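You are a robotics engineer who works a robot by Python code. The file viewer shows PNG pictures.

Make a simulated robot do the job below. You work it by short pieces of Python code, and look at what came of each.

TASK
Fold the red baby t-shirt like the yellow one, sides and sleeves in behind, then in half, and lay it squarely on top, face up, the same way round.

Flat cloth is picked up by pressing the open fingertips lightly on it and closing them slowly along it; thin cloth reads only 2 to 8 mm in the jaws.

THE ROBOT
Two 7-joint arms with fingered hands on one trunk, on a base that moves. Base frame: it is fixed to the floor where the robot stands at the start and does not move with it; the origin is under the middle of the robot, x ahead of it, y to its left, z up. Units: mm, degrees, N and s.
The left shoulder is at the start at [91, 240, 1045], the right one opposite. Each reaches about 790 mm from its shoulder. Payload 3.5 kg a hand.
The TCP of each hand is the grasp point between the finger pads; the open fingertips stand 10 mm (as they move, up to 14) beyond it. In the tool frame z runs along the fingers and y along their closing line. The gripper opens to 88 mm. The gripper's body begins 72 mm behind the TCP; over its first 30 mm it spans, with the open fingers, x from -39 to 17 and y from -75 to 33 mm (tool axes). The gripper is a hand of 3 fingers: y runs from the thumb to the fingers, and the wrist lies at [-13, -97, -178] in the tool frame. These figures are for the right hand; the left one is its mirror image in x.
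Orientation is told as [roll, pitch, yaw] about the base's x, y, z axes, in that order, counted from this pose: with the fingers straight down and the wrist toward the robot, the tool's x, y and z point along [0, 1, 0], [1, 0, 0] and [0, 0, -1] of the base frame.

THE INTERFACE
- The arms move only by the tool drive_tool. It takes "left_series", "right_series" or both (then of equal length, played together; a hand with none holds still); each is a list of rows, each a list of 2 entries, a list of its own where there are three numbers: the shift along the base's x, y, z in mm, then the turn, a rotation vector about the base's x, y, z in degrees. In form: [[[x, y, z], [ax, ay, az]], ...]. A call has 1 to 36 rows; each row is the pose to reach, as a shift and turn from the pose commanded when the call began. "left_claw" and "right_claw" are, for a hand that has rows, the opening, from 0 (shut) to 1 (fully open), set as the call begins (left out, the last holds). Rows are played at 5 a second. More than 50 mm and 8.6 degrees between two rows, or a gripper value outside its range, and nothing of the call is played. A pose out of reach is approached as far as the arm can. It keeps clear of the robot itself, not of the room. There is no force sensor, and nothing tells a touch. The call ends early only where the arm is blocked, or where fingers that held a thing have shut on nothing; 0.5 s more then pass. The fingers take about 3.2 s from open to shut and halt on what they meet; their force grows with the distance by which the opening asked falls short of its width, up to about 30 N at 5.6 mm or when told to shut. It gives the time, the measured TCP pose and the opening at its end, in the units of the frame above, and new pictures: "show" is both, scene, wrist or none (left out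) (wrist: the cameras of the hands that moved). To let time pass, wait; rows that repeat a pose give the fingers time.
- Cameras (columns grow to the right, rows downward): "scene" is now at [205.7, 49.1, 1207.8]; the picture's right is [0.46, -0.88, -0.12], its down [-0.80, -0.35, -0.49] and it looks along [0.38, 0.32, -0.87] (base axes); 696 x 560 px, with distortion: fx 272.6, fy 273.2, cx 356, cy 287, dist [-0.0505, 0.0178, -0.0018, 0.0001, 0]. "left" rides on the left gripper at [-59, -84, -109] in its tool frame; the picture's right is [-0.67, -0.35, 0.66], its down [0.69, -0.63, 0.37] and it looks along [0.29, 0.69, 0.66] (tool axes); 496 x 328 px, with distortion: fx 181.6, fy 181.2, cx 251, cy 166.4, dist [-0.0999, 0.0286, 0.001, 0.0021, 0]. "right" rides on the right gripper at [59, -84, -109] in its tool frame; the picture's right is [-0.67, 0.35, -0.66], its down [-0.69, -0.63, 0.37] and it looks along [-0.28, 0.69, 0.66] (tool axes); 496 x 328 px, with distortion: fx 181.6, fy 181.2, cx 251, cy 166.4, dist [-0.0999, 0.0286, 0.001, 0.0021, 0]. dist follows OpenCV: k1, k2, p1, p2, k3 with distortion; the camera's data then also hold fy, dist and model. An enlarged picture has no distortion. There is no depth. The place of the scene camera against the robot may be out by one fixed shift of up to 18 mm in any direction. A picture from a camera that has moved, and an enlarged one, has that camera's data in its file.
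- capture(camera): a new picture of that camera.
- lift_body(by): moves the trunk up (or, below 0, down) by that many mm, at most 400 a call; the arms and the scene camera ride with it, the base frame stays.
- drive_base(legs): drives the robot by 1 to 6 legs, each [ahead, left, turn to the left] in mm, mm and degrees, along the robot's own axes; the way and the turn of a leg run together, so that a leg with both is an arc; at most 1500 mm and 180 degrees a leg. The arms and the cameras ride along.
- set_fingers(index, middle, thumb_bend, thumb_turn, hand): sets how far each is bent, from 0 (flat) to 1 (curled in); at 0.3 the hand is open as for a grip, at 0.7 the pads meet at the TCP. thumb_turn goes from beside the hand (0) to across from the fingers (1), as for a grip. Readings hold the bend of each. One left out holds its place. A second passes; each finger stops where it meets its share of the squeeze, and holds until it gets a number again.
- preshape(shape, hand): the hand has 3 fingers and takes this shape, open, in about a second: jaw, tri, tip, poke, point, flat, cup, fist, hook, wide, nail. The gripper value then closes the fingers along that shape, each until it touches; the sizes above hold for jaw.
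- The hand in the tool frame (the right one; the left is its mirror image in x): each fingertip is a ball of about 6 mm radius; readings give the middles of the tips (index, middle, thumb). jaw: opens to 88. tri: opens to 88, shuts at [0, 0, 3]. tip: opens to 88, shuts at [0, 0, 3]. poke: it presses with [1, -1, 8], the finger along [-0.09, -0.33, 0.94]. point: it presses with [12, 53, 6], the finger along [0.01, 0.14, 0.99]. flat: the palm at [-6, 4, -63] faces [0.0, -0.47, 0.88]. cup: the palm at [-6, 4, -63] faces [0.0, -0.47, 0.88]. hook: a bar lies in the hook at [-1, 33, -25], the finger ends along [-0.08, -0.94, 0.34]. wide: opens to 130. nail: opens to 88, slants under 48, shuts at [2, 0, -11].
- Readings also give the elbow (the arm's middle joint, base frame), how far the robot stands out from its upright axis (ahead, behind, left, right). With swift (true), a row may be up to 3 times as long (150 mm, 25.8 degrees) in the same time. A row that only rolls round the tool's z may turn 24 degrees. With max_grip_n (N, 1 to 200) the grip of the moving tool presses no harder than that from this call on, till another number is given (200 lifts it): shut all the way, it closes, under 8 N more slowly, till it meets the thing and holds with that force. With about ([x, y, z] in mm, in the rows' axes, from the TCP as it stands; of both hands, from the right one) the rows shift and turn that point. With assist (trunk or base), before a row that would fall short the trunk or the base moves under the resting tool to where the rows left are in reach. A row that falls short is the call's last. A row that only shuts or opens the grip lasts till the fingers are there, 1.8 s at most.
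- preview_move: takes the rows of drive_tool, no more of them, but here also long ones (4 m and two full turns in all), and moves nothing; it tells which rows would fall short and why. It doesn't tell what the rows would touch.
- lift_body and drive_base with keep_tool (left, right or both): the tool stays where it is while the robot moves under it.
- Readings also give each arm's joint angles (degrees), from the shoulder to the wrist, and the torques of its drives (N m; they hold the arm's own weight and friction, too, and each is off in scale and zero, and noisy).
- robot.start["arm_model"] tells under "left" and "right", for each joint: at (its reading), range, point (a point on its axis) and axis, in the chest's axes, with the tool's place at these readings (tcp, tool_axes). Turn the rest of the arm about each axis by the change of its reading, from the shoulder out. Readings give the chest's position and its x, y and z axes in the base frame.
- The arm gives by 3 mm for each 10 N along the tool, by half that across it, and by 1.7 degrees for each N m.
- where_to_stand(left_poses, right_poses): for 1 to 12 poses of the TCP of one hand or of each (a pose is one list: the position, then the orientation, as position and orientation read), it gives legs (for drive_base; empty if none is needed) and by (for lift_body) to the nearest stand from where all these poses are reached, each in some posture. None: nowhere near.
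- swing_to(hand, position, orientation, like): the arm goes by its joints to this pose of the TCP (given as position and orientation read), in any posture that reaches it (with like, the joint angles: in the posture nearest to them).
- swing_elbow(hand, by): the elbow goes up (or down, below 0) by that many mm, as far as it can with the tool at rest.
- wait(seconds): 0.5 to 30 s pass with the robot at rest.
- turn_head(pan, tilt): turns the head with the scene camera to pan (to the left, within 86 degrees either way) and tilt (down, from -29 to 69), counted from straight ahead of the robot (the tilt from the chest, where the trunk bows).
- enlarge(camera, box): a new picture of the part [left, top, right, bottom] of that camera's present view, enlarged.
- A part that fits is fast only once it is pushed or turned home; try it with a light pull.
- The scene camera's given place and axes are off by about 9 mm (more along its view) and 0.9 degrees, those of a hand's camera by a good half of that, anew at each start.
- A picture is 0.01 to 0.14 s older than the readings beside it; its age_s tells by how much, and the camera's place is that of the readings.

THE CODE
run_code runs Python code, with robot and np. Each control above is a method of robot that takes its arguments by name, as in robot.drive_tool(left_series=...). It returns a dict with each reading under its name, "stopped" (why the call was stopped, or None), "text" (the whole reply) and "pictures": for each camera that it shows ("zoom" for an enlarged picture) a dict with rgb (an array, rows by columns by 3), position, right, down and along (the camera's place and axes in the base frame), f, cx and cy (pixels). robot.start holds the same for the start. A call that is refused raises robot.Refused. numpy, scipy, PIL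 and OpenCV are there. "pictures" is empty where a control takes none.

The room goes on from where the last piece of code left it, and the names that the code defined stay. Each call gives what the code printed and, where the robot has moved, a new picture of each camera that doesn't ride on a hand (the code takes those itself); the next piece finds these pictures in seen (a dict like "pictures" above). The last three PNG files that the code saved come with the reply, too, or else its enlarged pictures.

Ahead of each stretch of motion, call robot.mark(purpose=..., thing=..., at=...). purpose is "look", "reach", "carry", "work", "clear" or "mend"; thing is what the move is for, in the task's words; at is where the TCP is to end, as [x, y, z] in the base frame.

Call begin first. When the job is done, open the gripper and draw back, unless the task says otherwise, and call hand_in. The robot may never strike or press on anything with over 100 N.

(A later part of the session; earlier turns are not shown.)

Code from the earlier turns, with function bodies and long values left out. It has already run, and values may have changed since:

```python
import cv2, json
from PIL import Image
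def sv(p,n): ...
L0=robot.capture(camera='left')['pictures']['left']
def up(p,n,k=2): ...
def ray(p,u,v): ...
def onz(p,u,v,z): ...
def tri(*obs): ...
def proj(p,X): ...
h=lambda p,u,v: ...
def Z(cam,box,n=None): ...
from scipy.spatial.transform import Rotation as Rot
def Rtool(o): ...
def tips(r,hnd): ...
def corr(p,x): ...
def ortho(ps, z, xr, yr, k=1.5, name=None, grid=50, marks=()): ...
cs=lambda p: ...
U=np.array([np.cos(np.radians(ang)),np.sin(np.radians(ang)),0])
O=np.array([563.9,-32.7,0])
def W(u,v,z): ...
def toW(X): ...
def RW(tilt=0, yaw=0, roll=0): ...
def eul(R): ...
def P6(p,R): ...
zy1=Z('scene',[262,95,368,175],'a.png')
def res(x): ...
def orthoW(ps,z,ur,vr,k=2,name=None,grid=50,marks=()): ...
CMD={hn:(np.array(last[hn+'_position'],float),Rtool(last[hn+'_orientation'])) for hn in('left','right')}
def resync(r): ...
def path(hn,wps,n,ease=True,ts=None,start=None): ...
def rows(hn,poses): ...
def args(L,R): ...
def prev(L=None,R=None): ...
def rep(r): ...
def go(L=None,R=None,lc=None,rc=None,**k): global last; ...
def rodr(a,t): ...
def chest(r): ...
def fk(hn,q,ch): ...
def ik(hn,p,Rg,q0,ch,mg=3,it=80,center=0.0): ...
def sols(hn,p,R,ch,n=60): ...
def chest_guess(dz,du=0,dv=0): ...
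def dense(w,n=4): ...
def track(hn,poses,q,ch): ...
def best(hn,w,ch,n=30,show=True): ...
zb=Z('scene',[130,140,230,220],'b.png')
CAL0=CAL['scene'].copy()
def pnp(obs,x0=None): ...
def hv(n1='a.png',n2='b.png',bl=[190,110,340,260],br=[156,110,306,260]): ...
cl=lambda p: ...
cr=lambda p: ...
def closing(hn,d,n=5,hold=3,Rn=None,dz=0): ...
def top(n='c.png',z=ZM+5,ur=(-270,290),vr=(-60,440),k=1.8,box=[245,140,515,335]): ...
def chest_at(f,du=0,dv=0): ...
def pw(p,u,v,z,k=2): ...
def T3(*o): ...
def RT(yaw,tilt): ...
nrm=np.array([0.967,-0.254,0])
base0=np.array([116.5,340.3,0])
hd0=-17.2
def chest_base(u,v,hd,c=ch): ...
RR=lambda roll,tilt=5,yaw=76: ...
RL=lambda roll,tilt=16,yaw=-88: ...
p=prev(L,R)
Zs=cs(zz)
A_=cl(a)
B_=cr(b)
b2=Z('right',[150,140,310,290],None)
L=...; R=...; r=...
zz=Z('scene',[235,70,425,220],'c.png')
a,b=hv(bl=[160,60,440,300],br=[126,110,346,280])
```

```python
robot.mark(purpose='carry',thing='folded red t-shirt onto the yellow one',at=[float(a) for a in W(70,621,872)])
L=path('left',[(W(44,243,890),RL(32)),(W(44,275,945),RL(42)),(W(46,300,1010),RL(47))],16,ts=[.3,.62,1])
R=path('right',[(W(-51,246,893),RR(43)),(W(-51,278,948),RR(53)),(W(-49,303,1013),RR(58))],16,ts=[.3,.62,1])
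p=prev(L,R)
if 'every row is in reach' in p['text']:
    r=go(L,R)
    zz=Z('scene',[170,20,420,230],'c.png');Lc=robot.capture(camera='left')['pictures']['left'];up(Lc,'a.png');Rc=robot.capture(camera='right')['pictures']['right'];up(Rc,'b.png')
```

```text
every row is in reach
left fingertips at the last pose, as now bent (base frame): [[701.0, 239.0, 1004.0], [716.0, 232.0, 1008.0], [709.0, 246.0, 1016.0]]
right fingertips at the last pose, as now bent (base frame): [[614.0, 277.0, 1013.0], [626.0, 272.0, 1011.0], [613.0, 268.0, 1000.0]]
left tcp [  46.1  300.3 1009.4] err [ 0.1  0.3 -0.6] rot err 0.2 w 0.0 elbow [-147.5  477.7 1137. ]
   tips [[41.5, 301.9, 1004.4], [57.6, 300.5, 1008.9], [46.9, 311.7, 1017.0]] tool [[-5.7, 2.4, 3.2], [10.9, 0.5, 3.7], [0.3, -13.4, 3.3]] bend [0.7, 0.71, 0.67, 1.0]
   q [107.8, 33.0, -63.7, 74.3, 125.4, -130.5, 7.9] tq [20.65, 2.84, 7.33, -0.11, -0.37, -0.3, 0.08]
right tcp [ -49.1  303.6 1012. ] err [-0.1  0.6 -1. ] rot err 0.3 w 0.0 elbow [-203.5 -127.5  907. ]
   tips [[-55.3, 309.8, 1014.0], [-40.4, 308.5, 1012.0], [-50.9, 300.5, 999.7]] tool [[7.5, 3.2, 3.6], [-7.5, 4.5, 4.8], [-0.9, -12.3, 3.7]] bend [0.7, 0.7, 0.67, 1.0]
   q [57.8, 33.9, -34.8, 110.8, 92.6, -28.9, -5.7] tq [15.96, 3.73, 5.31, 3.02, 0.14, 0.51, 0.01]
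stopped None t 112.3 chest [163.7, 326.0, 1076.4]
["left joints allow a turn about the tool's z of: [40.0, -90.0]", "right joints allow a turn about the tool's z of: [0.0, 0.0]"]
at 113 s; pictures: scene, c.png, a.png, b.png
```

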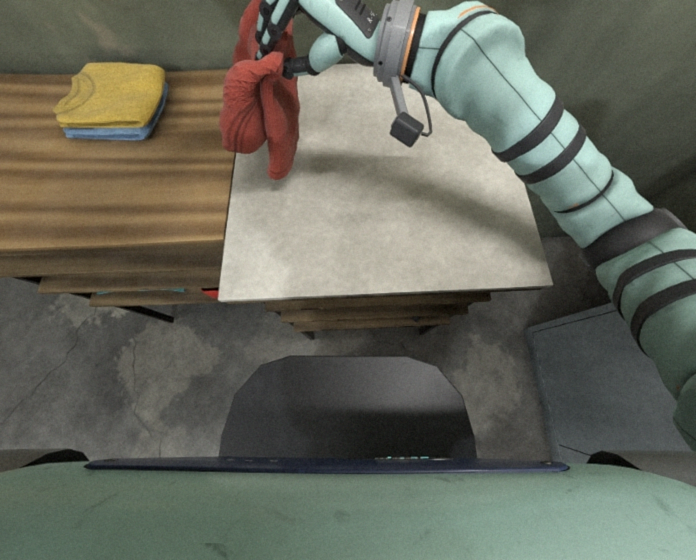

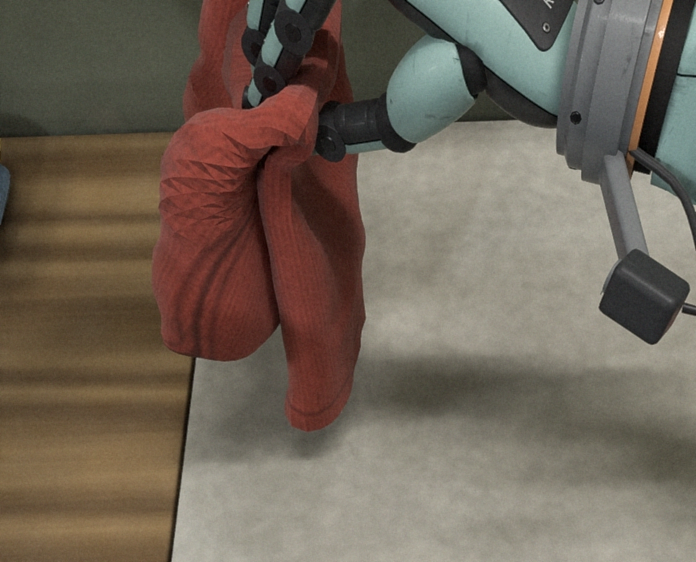

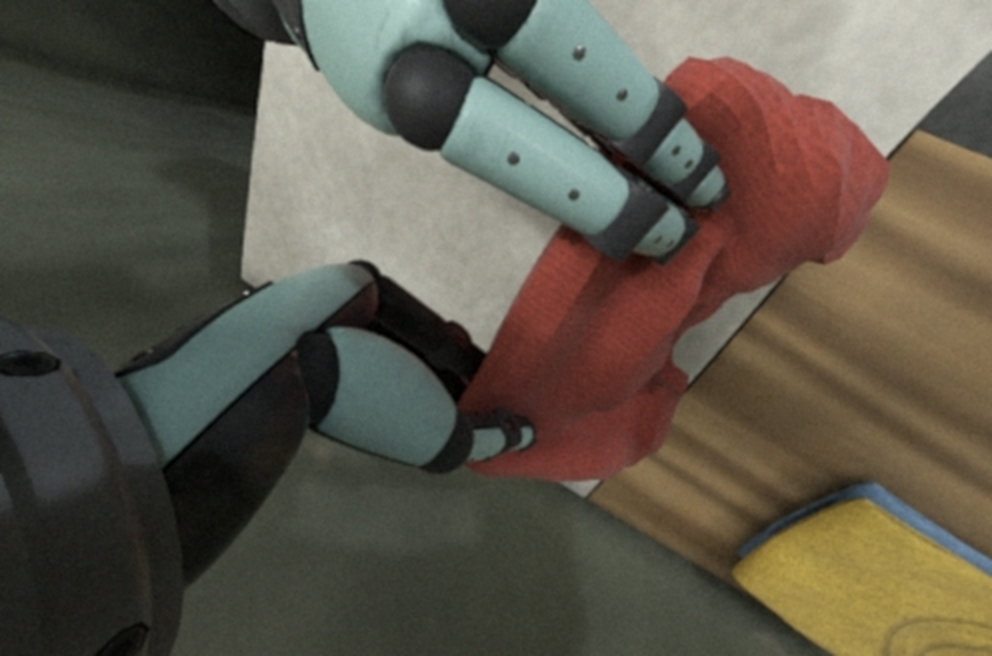

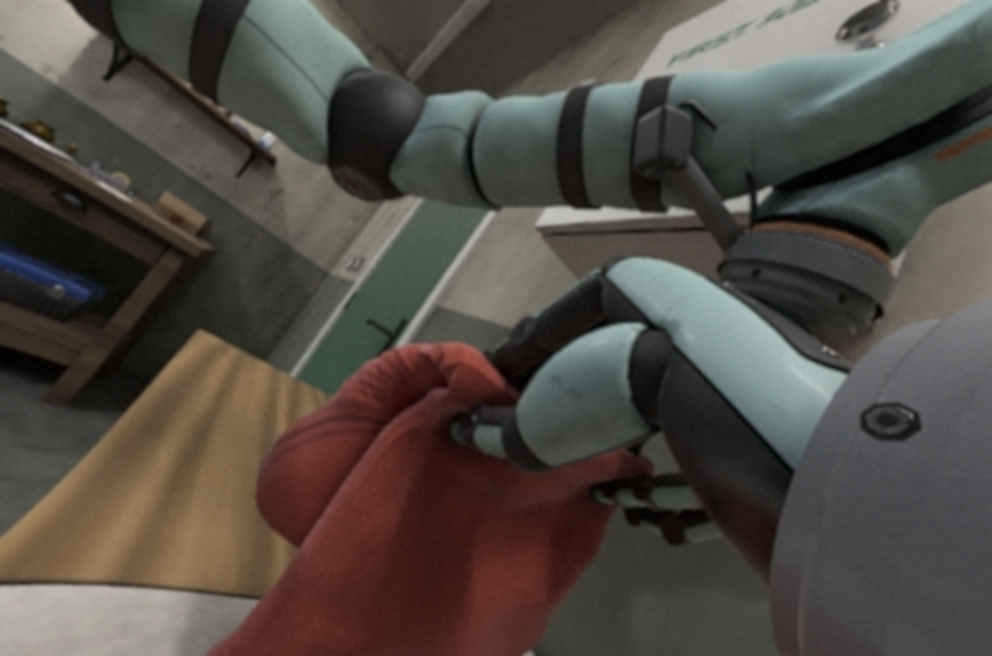

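```python
B_=cr(Rc);A_=cl(Lc);Zs=cs(zz)
zc=Z('right',[240,0,496,170],None);Image.fromarray(zc['rgb']).resize((992,648),Image.LANCZOS).save('a.png')
def onwall(p,u,v,d):
    o,dd=ray(p,u,v);t=(d-o@nrm)/(dd@nrm);return toW(o+t*dd).round()
print('L0 corner on wall',onwall(*h(cl(L0),60,43),830),'L0 edge',onwall(*h(cl(L0),0,57),830),onwall(*h(cl(L0),62,0),830))
for d in(830,760,720,690,660):print(d,onwall(*h(B_,537,226),d),onwall(*h(B_,580,280),d),onwall(*h(B_,690,222),d),onwall(*h(B_,665,35),d))
zh=Z('right',[60,150,340,328],None);Image.fromarray(zh['rgb']).resize((992,648),Image.LANCZOS).save('b.png')
for uu in(-90,-80,-70):
    def onu(p,a_,b_,uu):
        o,dd=ray(p,a_,b_);t=(uu-(o-O)@U)/(dd@U);return toW(o+t*dd).round()
    print(uu,'hem',onu(Zs,305,431,uu),'top half end',onu(Zs,225,360,uu),'bulge',onu(Zs,153,270,uu))
Image.fromarray(cv2.resize(L0['rgb'][:120,:180],None,fx=5,fy=5,interpolation=cv2.INTER_CUBIC)).save('c.png')
```

```text
L0 corner on wall [ 230.  635. 1253.] L0 edge [ 225.  692. 1285.] [ 233.  589. 1253.]
830 [ 211.  890. 1417.] [ 228.  662. 1277.] [ 239.  513. 1402.] [ 210.  894. 2158.]
760 [ 150.  765. 1345.] [ 164.  577. 1230.] [ 173.  455. 1333.] [ 150.  768. 1955.]
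720 [ 115.  693. 1304.] [ 127.  528. 1204.] [ 135.  421. 1293.] [ 115.  695. 1838.]
690 [  89.  639. 1274.] [ 100.  491. 1184.] [ 107.  396. 1264.] [  89.  641. 1751.]
660 [  63.  585. 1243.] [  73.  455. 1164.] [  79.  371. 1234.] [  63.  587. 1664.]
-90 hem [-90. 331. 872.] top half end [-90. 357. 923.] bulge [-90. 369. 972.]
-80 hem [-80. 336. 860.] top half end [-80. 363. 913.] bulge [-80. 375. 964.]
-70 hem [-70. 340. 848.] top half end [-70. 368. 902.] bulge [-70. 381. 955.]
at 117 s; pictures: a.png, b.png, c.png
```

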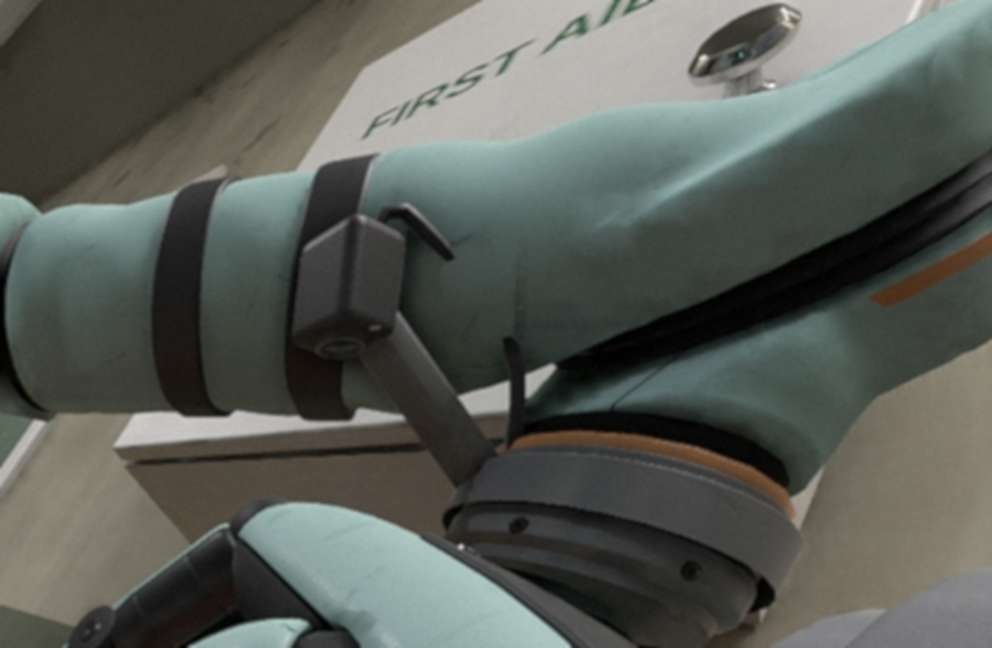

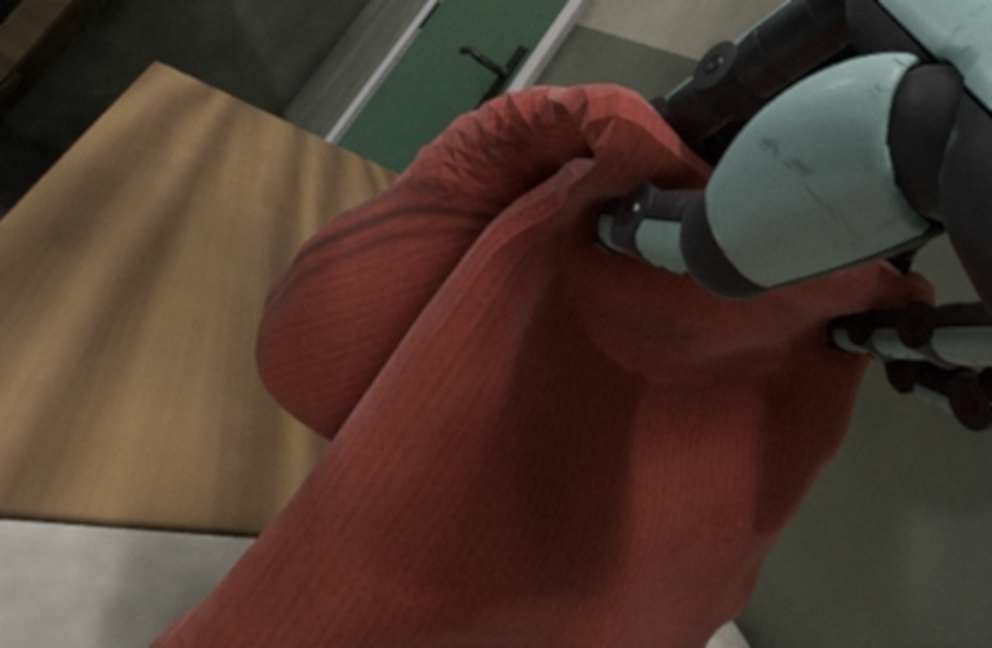

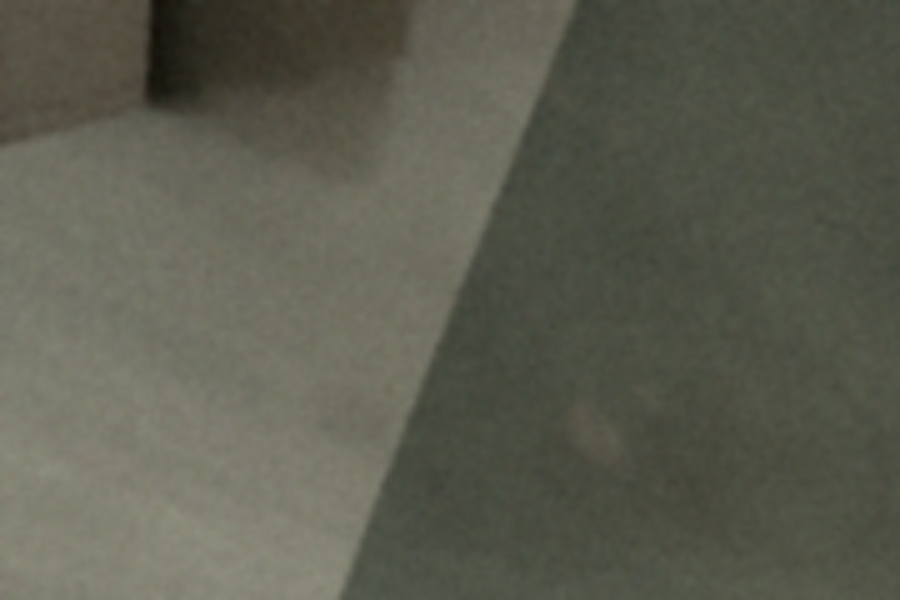

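```python
robot.mark(purpose='carry',thing='folded red t-shirt onto the yellow one',at=[float(a) for a in W(70,622,872)])
L=path('left',[(W(10,440,1028),RL(24))],12)
R=path('right',[(W(-85,443,1031),RR(35))],12)
def cabclear(p):
    d=p@nrm;w=toW(p)
    return np.linalg.norm([max(0,672-d),max(0,w[1]-635,250-w[1]),max(0,1250-w[2])])
def wr(hn,p,R): return p+R@[-13*(1 if hn=='right' else -1),-97,-178]
print('left wrist to cabinet',[round(cabclear(wr('left',*q))) for q in L])
p=prev(L,R)
if 'every row is in reach' in p['text']:
    r=go(L,R)
    zz=Z('scene',[20,0,320,230],'c.png')
```

```text
left wrist to cabinet [107, 107, 107, 108, 108, 109, 110, 112, 113, 114, 115, 116]
every row is in reach
left fingertips at the last pose, as now bent (base frame): [[712.0, 382.0, 1022.0], [728.0, 376.0, 1026.0], [721.0, 392.0, 1030.0]]
right fingertips at the last pose, as now bent (base frame): [[624.0, 422.0, 1029.0], [637.0, 416.0, 1027.0], [623.0, 408.0, 1020.0]]
left tcp [   9.6  440.5 1027. ] err [-0.4  0.5 -1. ] rot err 0.2 w 0.0 elbow [-217.1  643.1 1104. ]
   tips [[5.1, 440.0, 1021.7], [21.1, 440.6, 1026.5], [10.4, 454.1, 1029.5]] tool [[-5.7, 2.4, 3.2], [10.9, 0.5, 3.7], [0.3, -13.4, 3.3]] bend [0.7, 0.71, 0.67, 1.0]
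   q [88.2, 63.2, -41.5, 96.5, 131.6, -117.5, -5.7] tq [16.6, 3.02, 7.63, -0.35, -0.06, 0.17, 0.05]
right tcp [ -85.6  444.  1030. ] err [-0.6  1.  -1. ] rot err 0.4 w 0.0 elbow [-142.2    4.7  996.1]
   tips [[-91.0, 449.2, 1028.2], [-76.9, 448.4, 1028.1], [-87.5, 436.3, 1019.8]] tool [[6.3, 1.7, 4.0], [-7.5, 4.5, 4.8], [-0.9, -12.3, 3.7]] bend [0.7, 0.7, 0.67, 1.0]
   q [84.2, 16.6, -46.0, 98.7, 70.1, -55.1, 35.3] tq [17.29, 3.45, 6.2, 2.07, 0.0, 0.47, -0.07]
stopped None t 120.6 chest [163.9, 327.6, 1076.8]
["left joints allow a turn about the tool's z of: [40.0, -90.0]", "right joints allow a turn about the tool's z of: [80.0, -110.0]"]
at 121 s; pictures: scene, c.png
```

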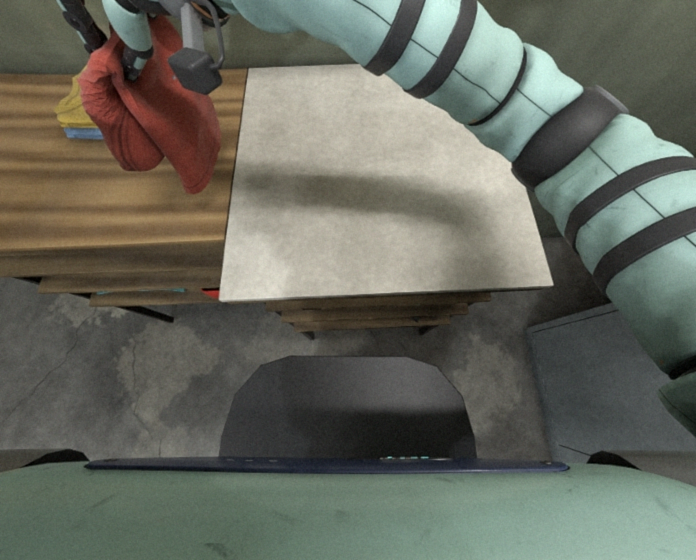

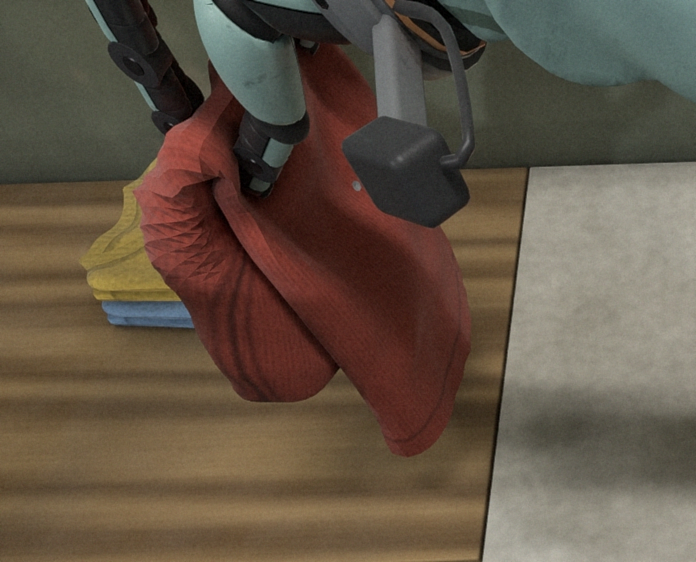

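```python
leg=np.array([-6,362,-6.8]);pos=base0.copy();hd=hd0;w0=Rot.from_euler('z',-hd0,degrees=True).apply(wr('left',*CMD['left'])-base0);cs_=[]
for i in range(20):
    pos=pos+Rot.from_euler('z',hd+leg[2]/40,degrees=True).apply([leg[0]/20,leg[1]/20,0]);hd+=leg[2]/20
    cs_.append(round(cabclear(pos+Rot.from_euler('z',hd,degrees=True).apply(w0))))
print(cs_,toW(pos),hd,pos@nrm)
if min(cs_)>90:
    r=robot.drive_base(legs=[[float(a) for a in leg]]);last=r;resync(r);rep(r);print(r['robot x, y, heading'],toW(r['robot x, y, heading'][:2]+[0]))
    Lc=robot.capture(camera='left')['pictures']['left'];up(Lc,'a.png');Rc=robot.capture(camera='right')['pictures']['right'];up(Rc,'b.png')
```

```text
[115, 113, 111, 109, 107, 105, 102, 100, 98, 95, 92, 90, 89, 91, 94, 101, 108, 118, 128, 139] [-540.4  568.8    0. ] -23.999999999999996 57.32863031936195
at 121 s; pictures: none, as the robot has not moved
```

```python
def sim(leg):
    pos=base0.copy();hd=hd0;c=[]
    for i in range(20):
        pos=pos+Rot.from_euler('z',hd+leg[2]/40,degrees=True).apply([leg[0]/20,leg[1]/20,0]);hd+=leg[2]/20
        c.append(round(cabclear(pos+Rot.from_euler('z',hd,degrees=True).apply(w0))))
    return min(c),toW(pos),hd
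for leg in([-5,370,-4],[-10,370,-4],[-15,370,-6]):
    m,pw_,hd=sim(leg);c2=chest_base(pw_[0],pw_[1],hd);out=[]
    pl={'left':[(W(166,735,1028),RL(24)),(W(166,690,965),RL(24)),(W(166,645,905),RL(24)),(W(166,621,872),RL(24))],
        'right':[(W(70,738,1031),RR(35)),(W(70,693,968),RR(35)),(W(70,648,908),RR(35)),(W(70,624,875),RR(35))]}
    for hn in pl:
        Q,E,El=track(hn,dense(pl[hn],2),last[hn+'_joint angles'],c2);out.append((hn,float(E.max().round(1)),float(Q[:,3].min().round())))
    print(leg,m,pw_,hd,out)
leg=[-10,370,-4]
if sim(leg)[0]>=97:
    r=robot.drive_base(legs=[leg]);last=r;resync(r);rep(r);print(r['robot x, y, heading'],toW(r['robot x, y, heading'][:2]+[0]))
    Lc=robot.capture(camera='left')['pictures']['left'];up(Lc,'a.png');Rc=robot.capture(camera='right')['pictures']['right'];up(Rc,'b.png')
```

```text
[-5, 370, -4] 99 [-548.2  577.     0. ] -21.199999999999985 [('left', 0.0, 31.0), ('right', 0.2, 59.0)]
[-10, 370, -4] 102 [-553.2  577.     0. ] -21.199999999999985 [('left', 0.1, 24.0), ('right', 0.3, 57.0)]
[-15, 370, -6] 98 [-551.7  577.1    0. ] -23.200000000000014 [('left', 0.0, 36.0), ('right', 0.0, 53.0)]
left tcp [  16.3  778.4 1026.6] err [0. 0. 0.] rot err 0.0 w 0.0 elbow [-195.6  995.2 1103. ]
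   tips [[11.7, 778.2, 1021.3], [27.8, 777.7, 1026.1], [18.0, 791.9, 1029.1]] tool [[-5.7, 2.4, 3.2], [10.9, 0.5, 3.7], [0.3, -13.4, 3.3]] bend [0.7, 0.71, 0.67, 1.0]
   q [88.2, 63.2, -41.5, 96.4, 131.6, -117.5, -5.7] tq [17.32, 3.03, 7.14, -0.25, -0.15, 0.1, 0.1]
right tcp [ -78.2  788.2 1029.6] err [0. 0. 0.] rot err 0.0 w 0.0 elbow [-164.9  353.3  996. ]
   tips [[-83.1, 793.7, 1027.8], [-69.1, 792.0, 1027.7], [-80.5, 780.6, 1019.5]] tool [[6.3, 1.7, 4.0], [-7.5, 4.5, 4.8], [-0.9, -12.3, 3.7]] bend [0.7, 0.7, 0.67, 1.0]
   q [84.2, 16.7, -46.0, 98.6, 70.2, -55.1, 35.1] tq [16.79, 4.0, 6.75, 2.47, 0.01, 0.48, -0.07]
stopped None t 124.2 chest [277.6, 683.3, 1076.8]
[237.8, 696.2, -21.2] [-545.6  583.     0. ]
at 125 s; pictures: scene, a.png, b.png
```

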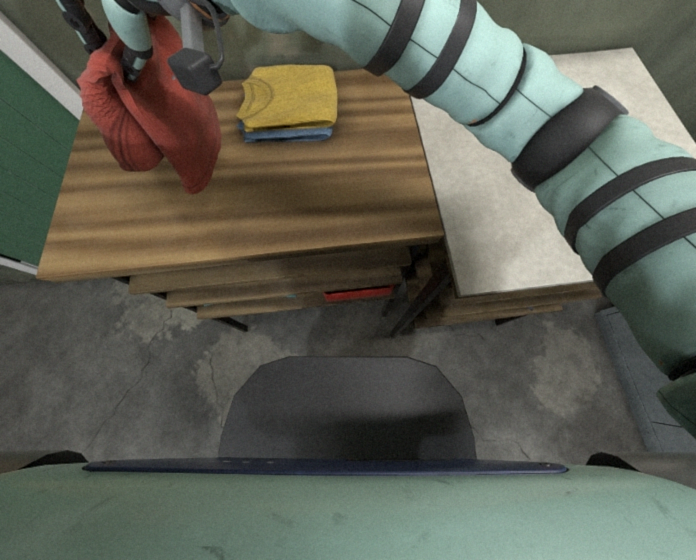

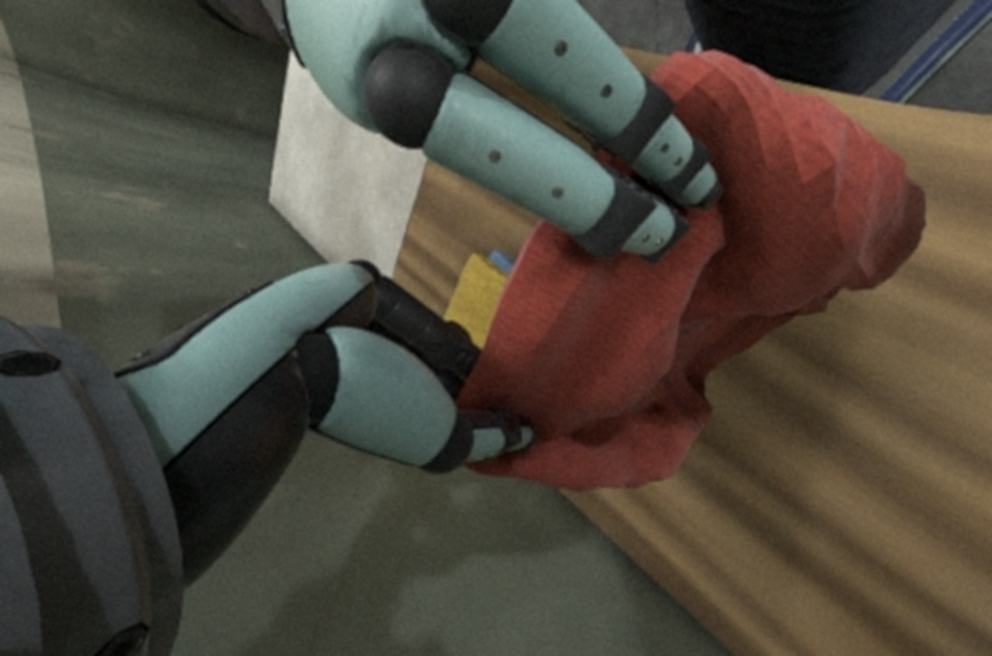

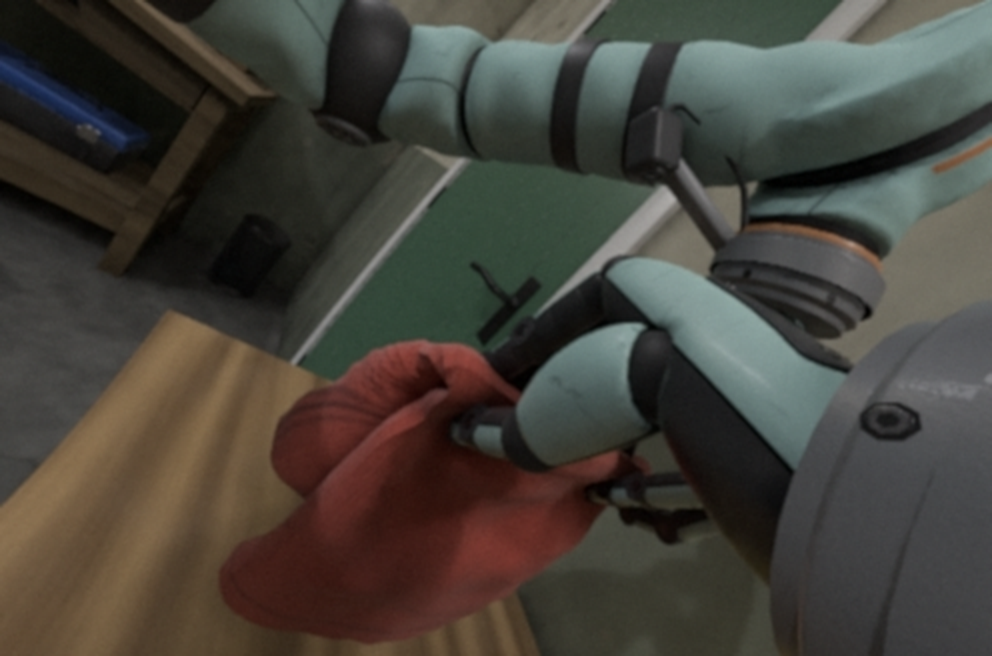

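```python
zy2=Z('scene',[225,50,355,155],None)
orthoW([cs(zy2)],851,(-10,250),(540,820),3,'a.png',grid=25)
zh=Z('scene',[65,10,245,205],'b.png')
zr_=Z('right',[95,155,335,328],None);Image.fromarray(zr_['rgb']).resize((992,648),Image.LANCZOS).save('c.png')
sv(zy2,'d.png')
YS=cs(zy2)
print([ (proj(YS,W(*q))[0]).round() for q in((155,766,848),(67.5,763.7,852.4),(38.6,747,844.7),(34.9,754.9,825.3),(189.4,742.1,852.5),(45.1,594.9,848.7))])
```

```text
[array([ 96., 183.]), array([ 72., 353.]), array([122., 436.]), array([120., 493.]), array([166., 101.]), array([572., 398.])]
at 129 s; pictures: b.png, c.png, d.png
```

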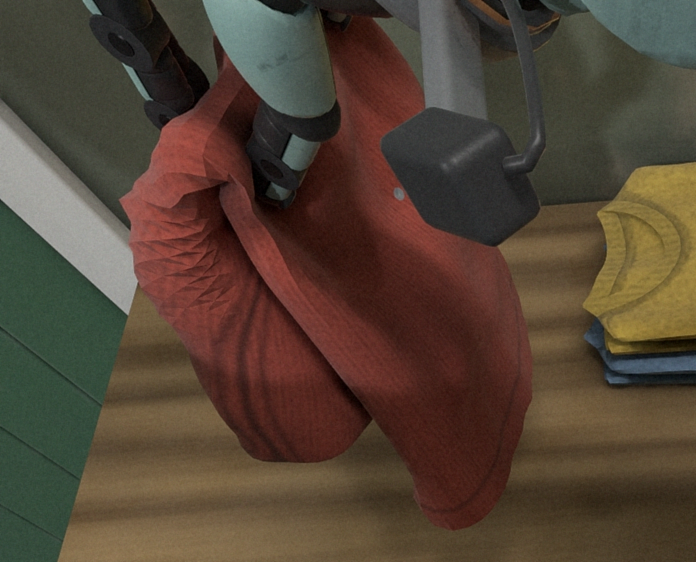

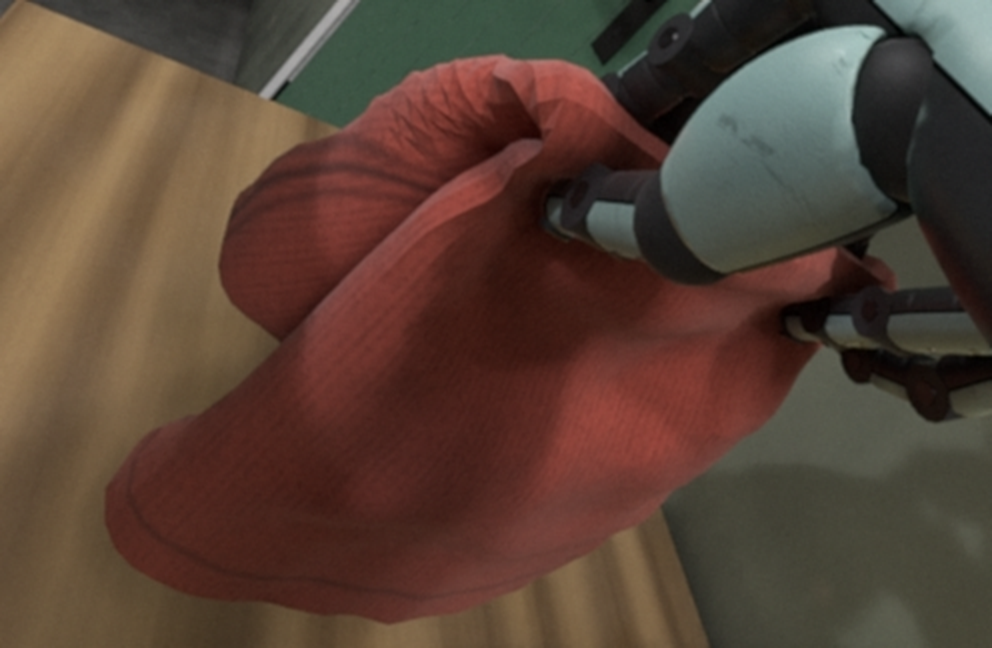

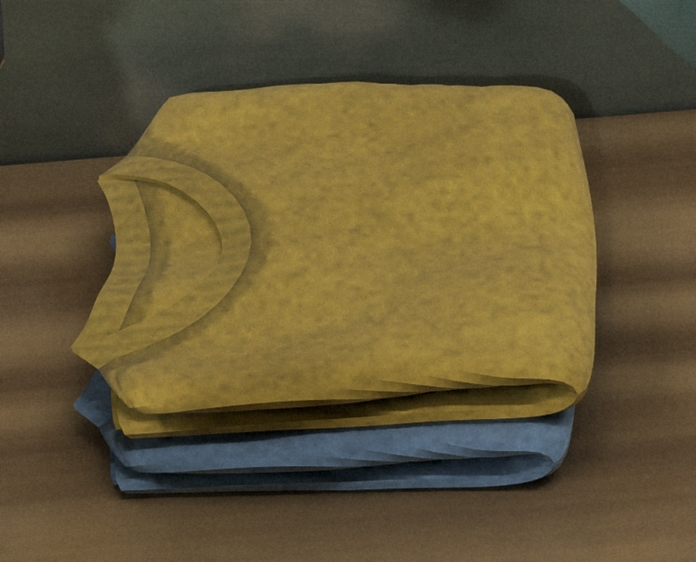

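View /workdir/runs/start0/a.png

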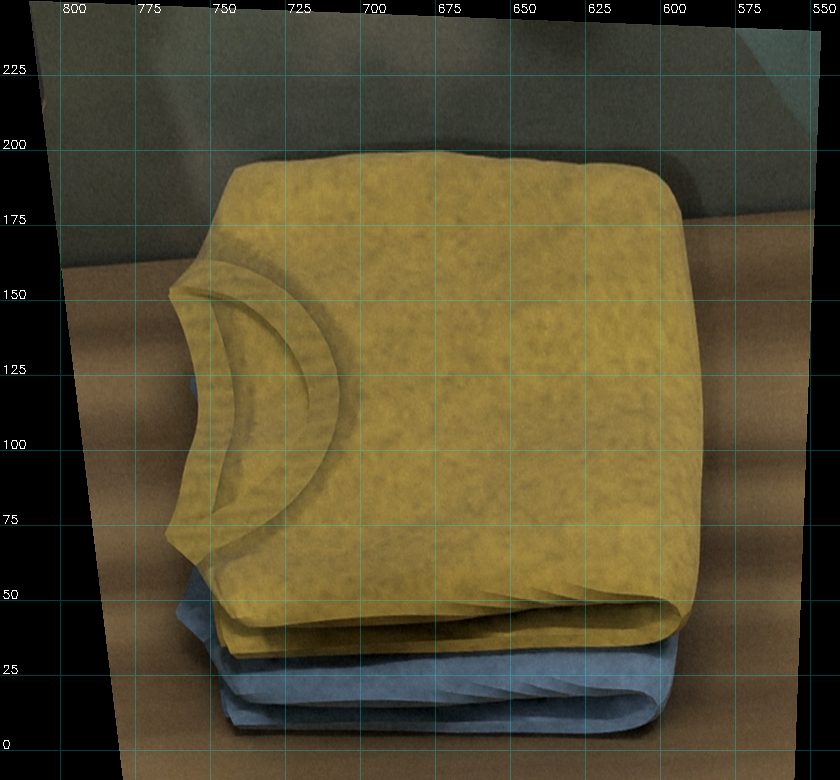

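```python
Zs=cs(zh);B_=cr(zr_)
print('hem near',T3((Zs,450,528),h(B_,106,500)),T3((Zs,415,490),h(B_,160,428)),T3((Zs,490,512),h(B_,130,565)))
print('hem kink',T3((Zs,531,400),h(B_,388,622)))
print('top end',T3((Zs,290,462),h(B_,222,280)),T3((Zs,250,455),h(B_,232,215)))
print('near fold corner',T3((Zs,230,180),h(B_,537,143)))
print('collar',T3((cs(zy2),98,178),(corr(zy1,CAL0),209,142)),T3((cs(zy2),72,347),(corr(zy1,CAL0),66,268)),T3((cs(zy2),250,232),(cs(zb),262,228)))
for hn in CMD:print(toW(CMD[hn][0]))
```

```text
hem near (array([-107.7,  803. ,  871.1]), [3.0, 3.0]) (array([-110.1,  802. ,  902.2]), [2.2, 2.2]) (array([-96.8, 787.2, 869.3]), [0.9, 0.9])
hem kink (array([-23.3, 773.7, 871.2]), [1.3, 1.3])
top end (array([-110.3,  841.6,  919.3]), [7.3, 7.3]) (array([-116.4,  851.6,  930.8]), [5.1, 5.1])
near fold corner (array([ -96.4,  785. , 1029.9]), [1.7, 1.7])
collar (array([150.8, 763.2, 851.6]), [0.6, 0.6]) (array([ 64.7, 761.7, 855.6]), [0.8, 0.8]) (array([123.5, 707.5, 853.9]), [2.2, 2.2])
[  16.3  778.4 1026.6]
[ -78.2  788.2 1029.6]
at 129 s; pictures: none, as the robot has not moved
```

```python
robot.mark(purpose='carry',thing='folded red t-shirt onto the yellow one',at=[float(a) for a in W(70,622,876)])
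L=path('left',[(W(100,762,1030),RL(24)),(W(165,745,1022),RL(24))],14)
R=path('right',[(W(5,770,1033),RR(35)),(W(70,751,1025),RR(35))],14)
print('cab',[round(cabclear(wr('left',*q))) for q in L], 'wall',[round(828-wr('left',*q)@nrm) for q in L[-2:]])
p=prev(L,R)
if 'every row is in reach' in p['text']:
    r=go(L,R)
    zh=Z('scene',[170,0,380,170],'a.png');zr_=Z('right',[60,140,335,328],None);Image.fromarray(zr_['rgb']).resize((992,648),Image.LANCZOS).save('b.png');Lc=robot.capture(camera='left')['pictures']['left'];up(Lc,'c.png')
```

```text
cab [182, 177, 171, 165, 159, 154, 149, 146, 143, 140, 137, 135, 133, 132] wall [99, 93]
every row is in reach
left fingertips at the last pose, as now bent (base frame): [[957.0, 618.0, 1017.0], [973.0, 613.0, 1021.0], [967.0, 629.0, 1025.0]]
right fingertips at the last pose, as now bent (base frame): [[871.0, 660.0, 1023.0], [883.0, 655.0, 1023.0], [869.0, 647.0, 1016.0]]
left tcp [ 165.3  743.6 1022.1] err [ 0.3 -1.4  0.1] rot err 0.1 w 0.0 elbow [-138.4  844.6 1127. ]
   tips [[160.8, 743.1, 1016.8], [176.8, 743.8, 1021.6], [166.0, 757.2, 1024.6]] tool [[-5.7, 2.4, 3.2], [10.9, 0.5, 3.7], [0.3, -13.4, 3.3]] bend [0.7, 0.71, 0.67, 1.0]
   q [103.5, 35.0, -43.3, 37.8, 112.3, -114.1, -33.5] tq [22.19, 3.44, 4.54, 2.58, 0.11, 0.22, 0.05]
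right tcp [  70.4  750.  1024.7] err [ 0.4 -1.  -0.3] rot err 0.3 w 0.0 elbow [-159.8  381.5 1026. ]
   tips [[65.1, 755.2, 1022.9], [79.1, 754.3, 1022.8], [67.1, 742.9, 1015.9]] tool [[6.3, 1.7, 4.0], [-7.5, 4.5, 4.8], [0.8, -11.4, 2.9]] bend [0.7, 0.7, 0.67, 1.0]
   q [90.3, 12.3, -35.8, 57.8, 107.2, -56.6, -16.7] tq [20.99, 5.65, 4.55, 2.97, 0.35, 0.41, -0.05]
stopped None t 133.6 chest [278.0, 681.6, 1076.7]
["left joints allow a turn about the tool's z of: [0.0, -90.0]", "right joints allow a turn about the tool's z of: [100.0, -20.0]"]
at 134 s; pictures: scene, a.png, b.png, c.png
```

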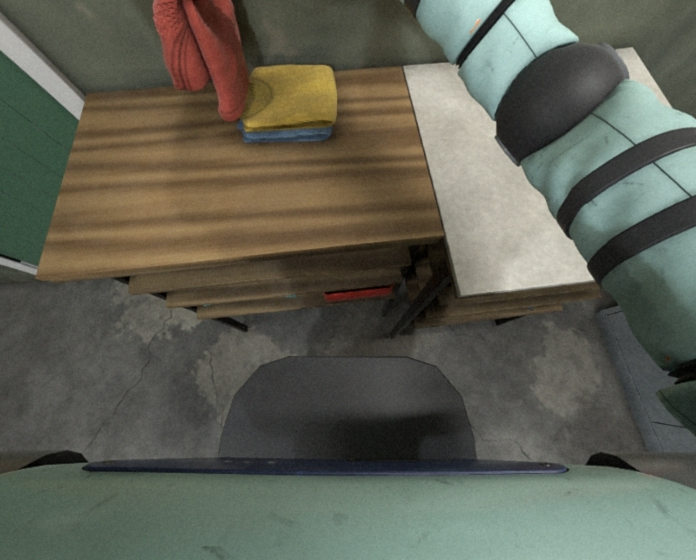

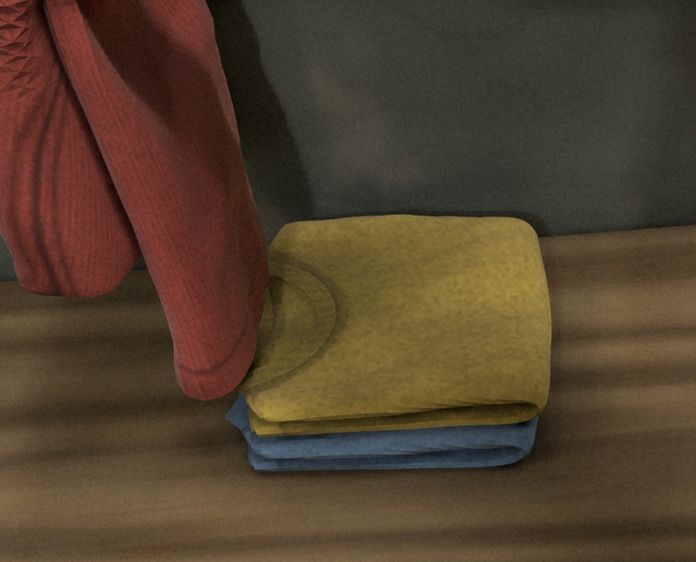

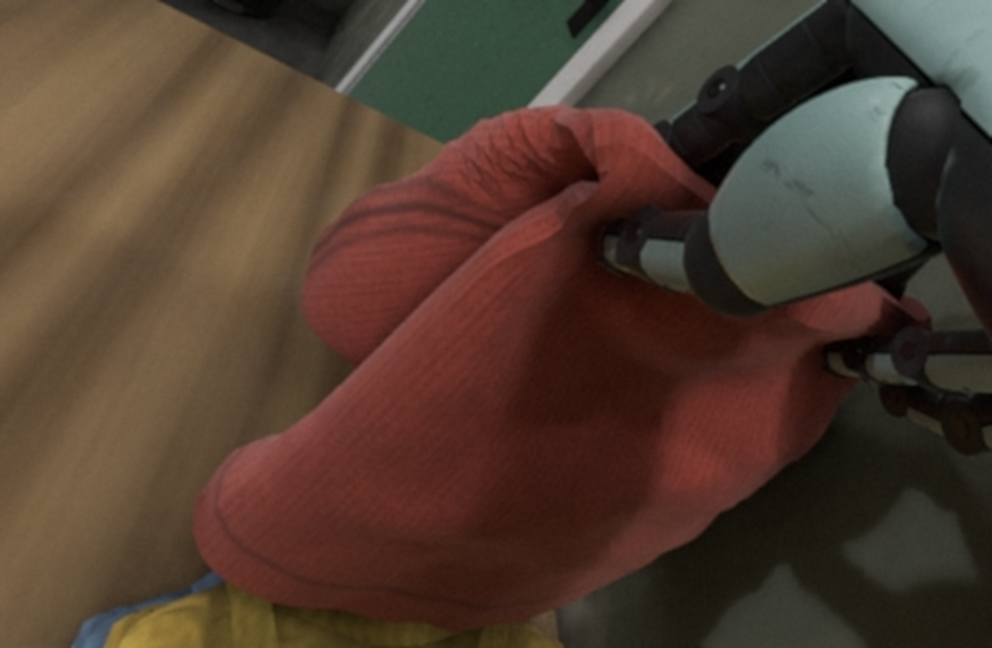

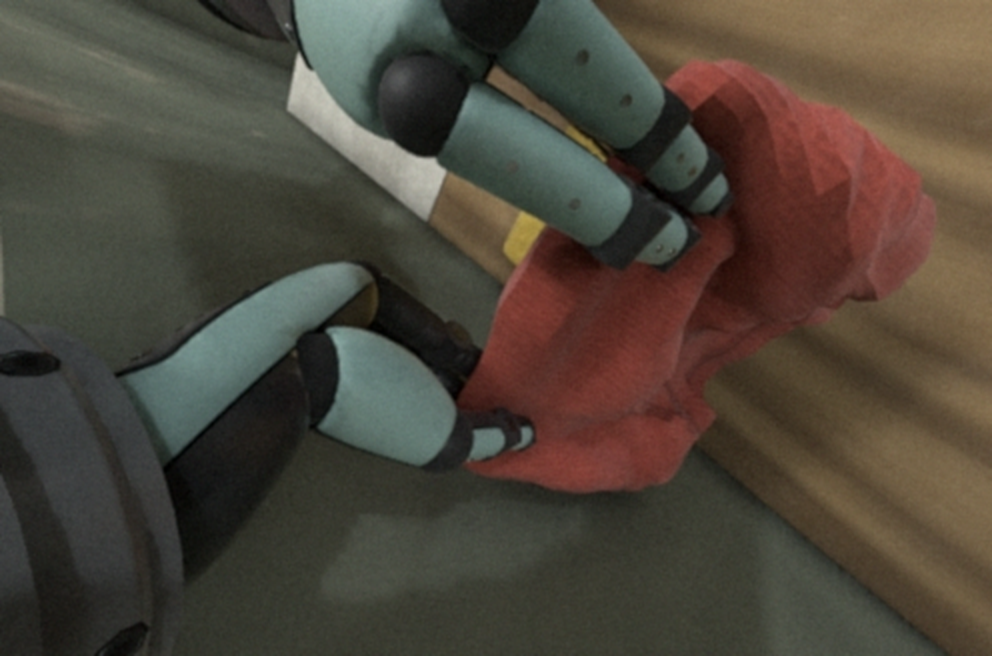

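```python
def pair(lst,du=0):
    return [(W(165+du,v-3,z-1.5),RL(ro-11)) for v,z,ro in lst],[(W(70+du,v+3,z+1.5),RR(ro)) for v,z,ro in lst]
l_,r_=pair([(743,1011,35),(722,1004,34),(697,988,30),(670,960,25)])
L=path('left',l_,16,ts=[.2,.45,.72,1],ease=False);R=path('right',r_,16,ts=[.2,.45,.72,1],ease=False)
print('cab',min(round(cabclear(wr('left',*q))) for q in L))
p=prev(L,R)
if 'every row is in reach' in p['text']:
    r=go(L,R)
    zh=Z('scene',[190,10,380,165],'a.png');zr_=Z('right',[60,100,335,328],None);Image.fromarray(zr_['rgb']).resize((992,648),Image.LANCZOS).save('b.png');Lc=robot.capture(camera='left')['pictures']['left'];up(Lc,'c.png')
```

```text
cab 115
every row is in reach
left fingertips at the last pose, as now bent (base frame): [[932.0, 544.0, 954.0], [948.0, 539.0, 958.0], [941.0, 556.0, 959.0]]
right fingertips at the last pose, as now bent (base frame): [[846.0, 586.0, 959.0], [858.0, 580.0, 959.0], [843.0, 572.0, 954.0]]
left tcp [165.4 665.9 959.2] err [ 0.4 -1.1  0.7] rot err 0.3 w 0.0 elbow [-135.2  832.1 1081. ]
   tips [[160.9, 664.5, 954.1], [176.9, 666.0, 958.7], [166.1, 679.7, 959.3]] tool [[-5.7, 2.4, 3.2], [10.9, 0.5, 3.7], [0.3, -13.4, 3.3]] bend [0.7, 0.71, 0.67, 1.0]
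   q [96.0, 30.0, -40.9, 42.9, 107.6, -99.6, -33.8] tq [22.43, 2.98, 5.25, 3.12, 0.12, 0.38, 0.04]
right tcp [ 70.1 670.9 961.2] err [ 0.1 -2.1 -0.3] rot err 0.1 w 0.0 elbow [-164.9  322.6 1000. ]
   tips [[64.8, 675.7, 958.5], [77.2, 673.5, 957.9], [66.8, 662.4, 953.7]] tool [[6.3, 1.7, 4.0], [-6.3, 2.6, 4.7], [0.8, -11.4, 2.9]] bend [0.7, 0.7, 0.67, 1.0]
   q [82.9, 21.8, -38.6, 67.7, 107.1, -64.3, -14.0] tq [20.86, 5.22, 5.32, 2.78, 0.36, 0.39, -0.09]
stopped None t 138.6 chest [277.9, 681.1, 1076.8]
["left joints allow a turn about the tool's z of: [10.0, -90.0]", "right joints allow a turn about the tool's z of: [110.0, -40.0]"]
at 139 s; pictures: scene, a.png, b.png, c.png
```

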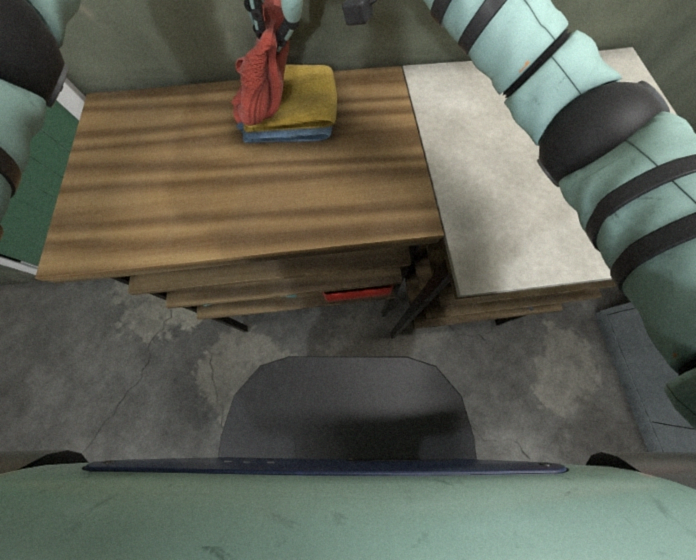

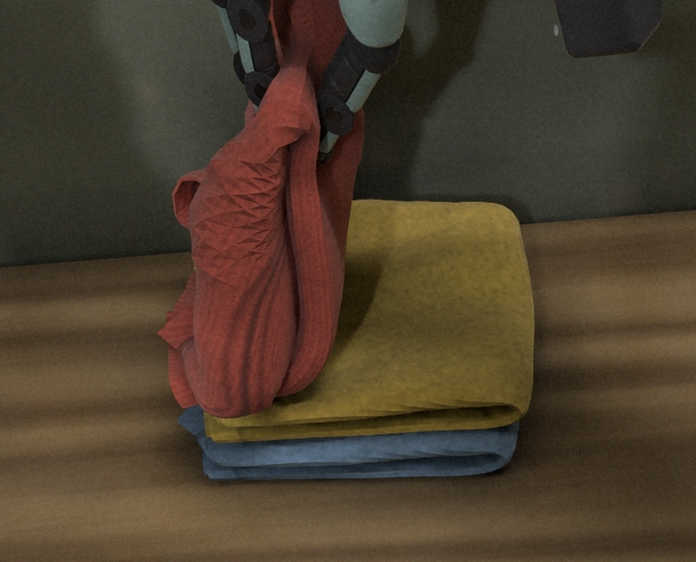

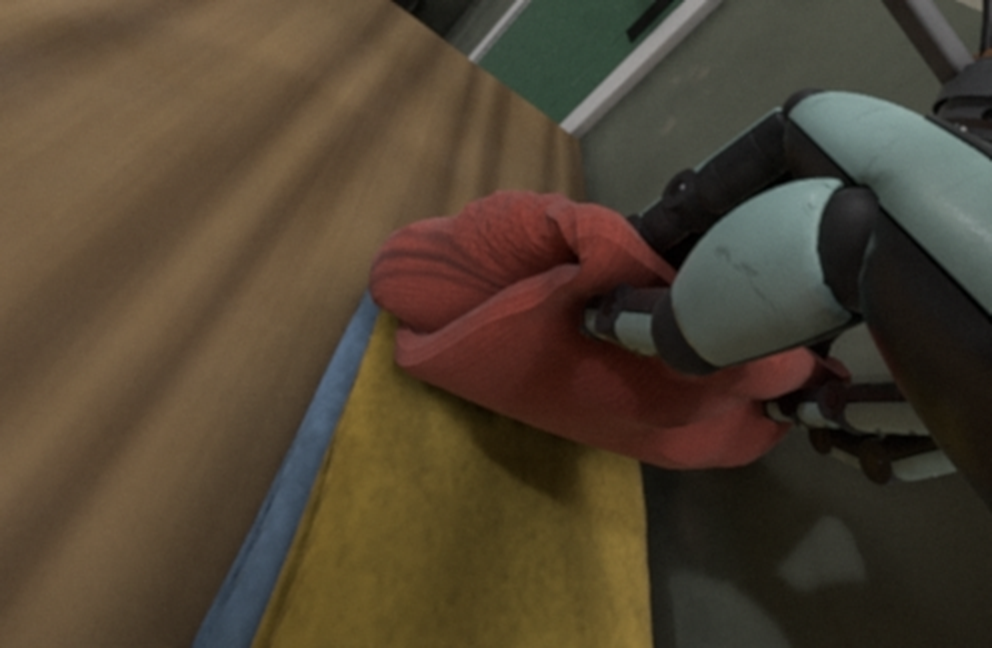

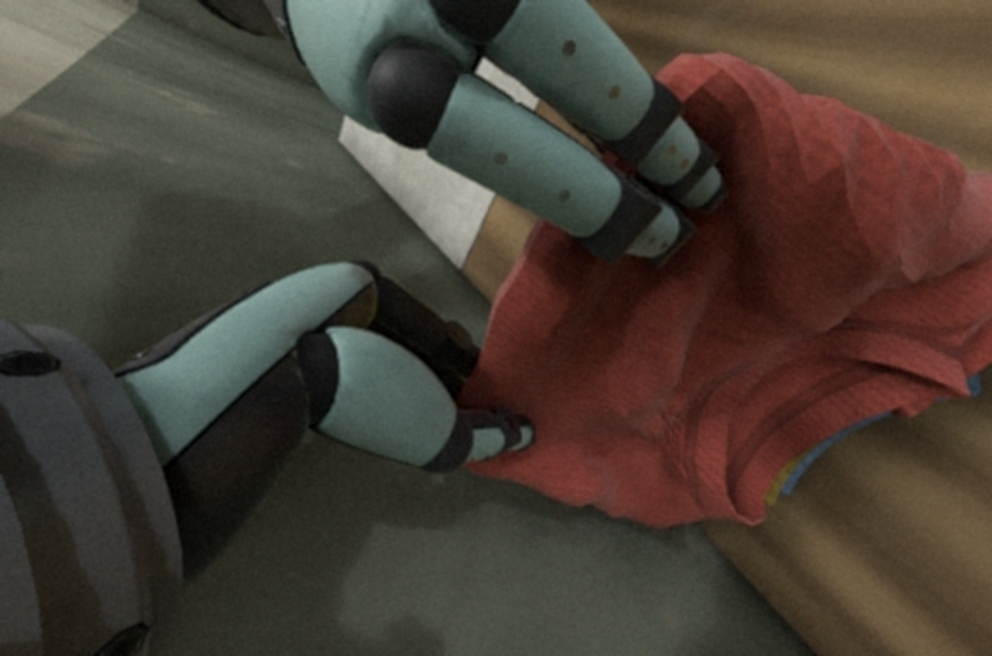

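```python
l_,r_=pair([(646,928,23),(628,899,23),(618,879,25)])
L=path('left',l_,12,ts=[.36,.7,1]);R=path('right',r_,12,ts=[.36,.7,1])
p=prev(L,R)
if 'every row is in reach' in p['text']:
    r=go(L,R)
    zh=Z('scene',[210,30,380,165],'a.png');zr_=Z('right',[60,100,335,328],None);Image.fromarray(zr_['rgb']).resize((992,648),Image.LANCZOS).save('b.png');Lc=robot.capture(camera='left')['pictures']['left'];up(Lc,'c.png')
```

```text
every row is in reach
left fingertips at the last pose, as now bent (base frame): [[915.0, 494.0, 873.0], [931.0, 490.0, 877.0], [925.0, 506.0, 878.0]]
right fingertips at the last pose, as now bent (base frame): [[829.0, 537.0, 878.0], [840.0, 530.0, 877.0], [826.0, 523.0, 873.0]]
left tcp [165.5 613.5 878. ] err [ 0.5 -1.5  0.5] rot err 0.1 w 0.0 elbow [-137.9  790.9 1046. ]
   tips [[161.0, 612.1, 872.9], [177.0, 613.5, 877.4], [166.2, 627.3, 878.1]] tool [[-5.7, 2.4, 3.2], [10.9, 0.5, 3.7], [0.3, -13.4, 3.3]] bend [0.7, 0.71, 0.67, 1.0]
   q [92.4, 20.7, -43.0, 36.3, 98.9, -87.7, -39.5] tq [22.39, 3.49, 4.34, 3.33, 0.11, 0.29, 0.05]
right tcp [ 70.2 619.5 880.2] err [ 0.2 -1.5 -0.3] rot err 0.1 w 0.0 elbow [-188.9  291.   948. ]
   tips [[64.9, 624.3, 877.5], [77.4, 622.1, 876.9], [66.9, 611.0, 872.7]] tool [[6.3, 1.7, 4.0], [-6.3, 2.6, 4.7], [0.8, -11.4, 2.9]] bend [0.7, 0.7, 0.67, 1.0]
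   q [71.4, 24.5, -36.5, 70.0, 108.0, -63.3, -24.7] tq [20.06, 5.3, 4.97, 3.08, 0.27, 0.34, -0.07]
stopped None t 142.1 chest [277.5, 680.8, 1076.8]
["left joints allow a turn about the tool's z of: [0.0, -90.0]", "right joints allow a turn about the tool's z of: [110.0, -40.0]"]
at 143 s; pictures: scene, a.png, b.png, c.png
```

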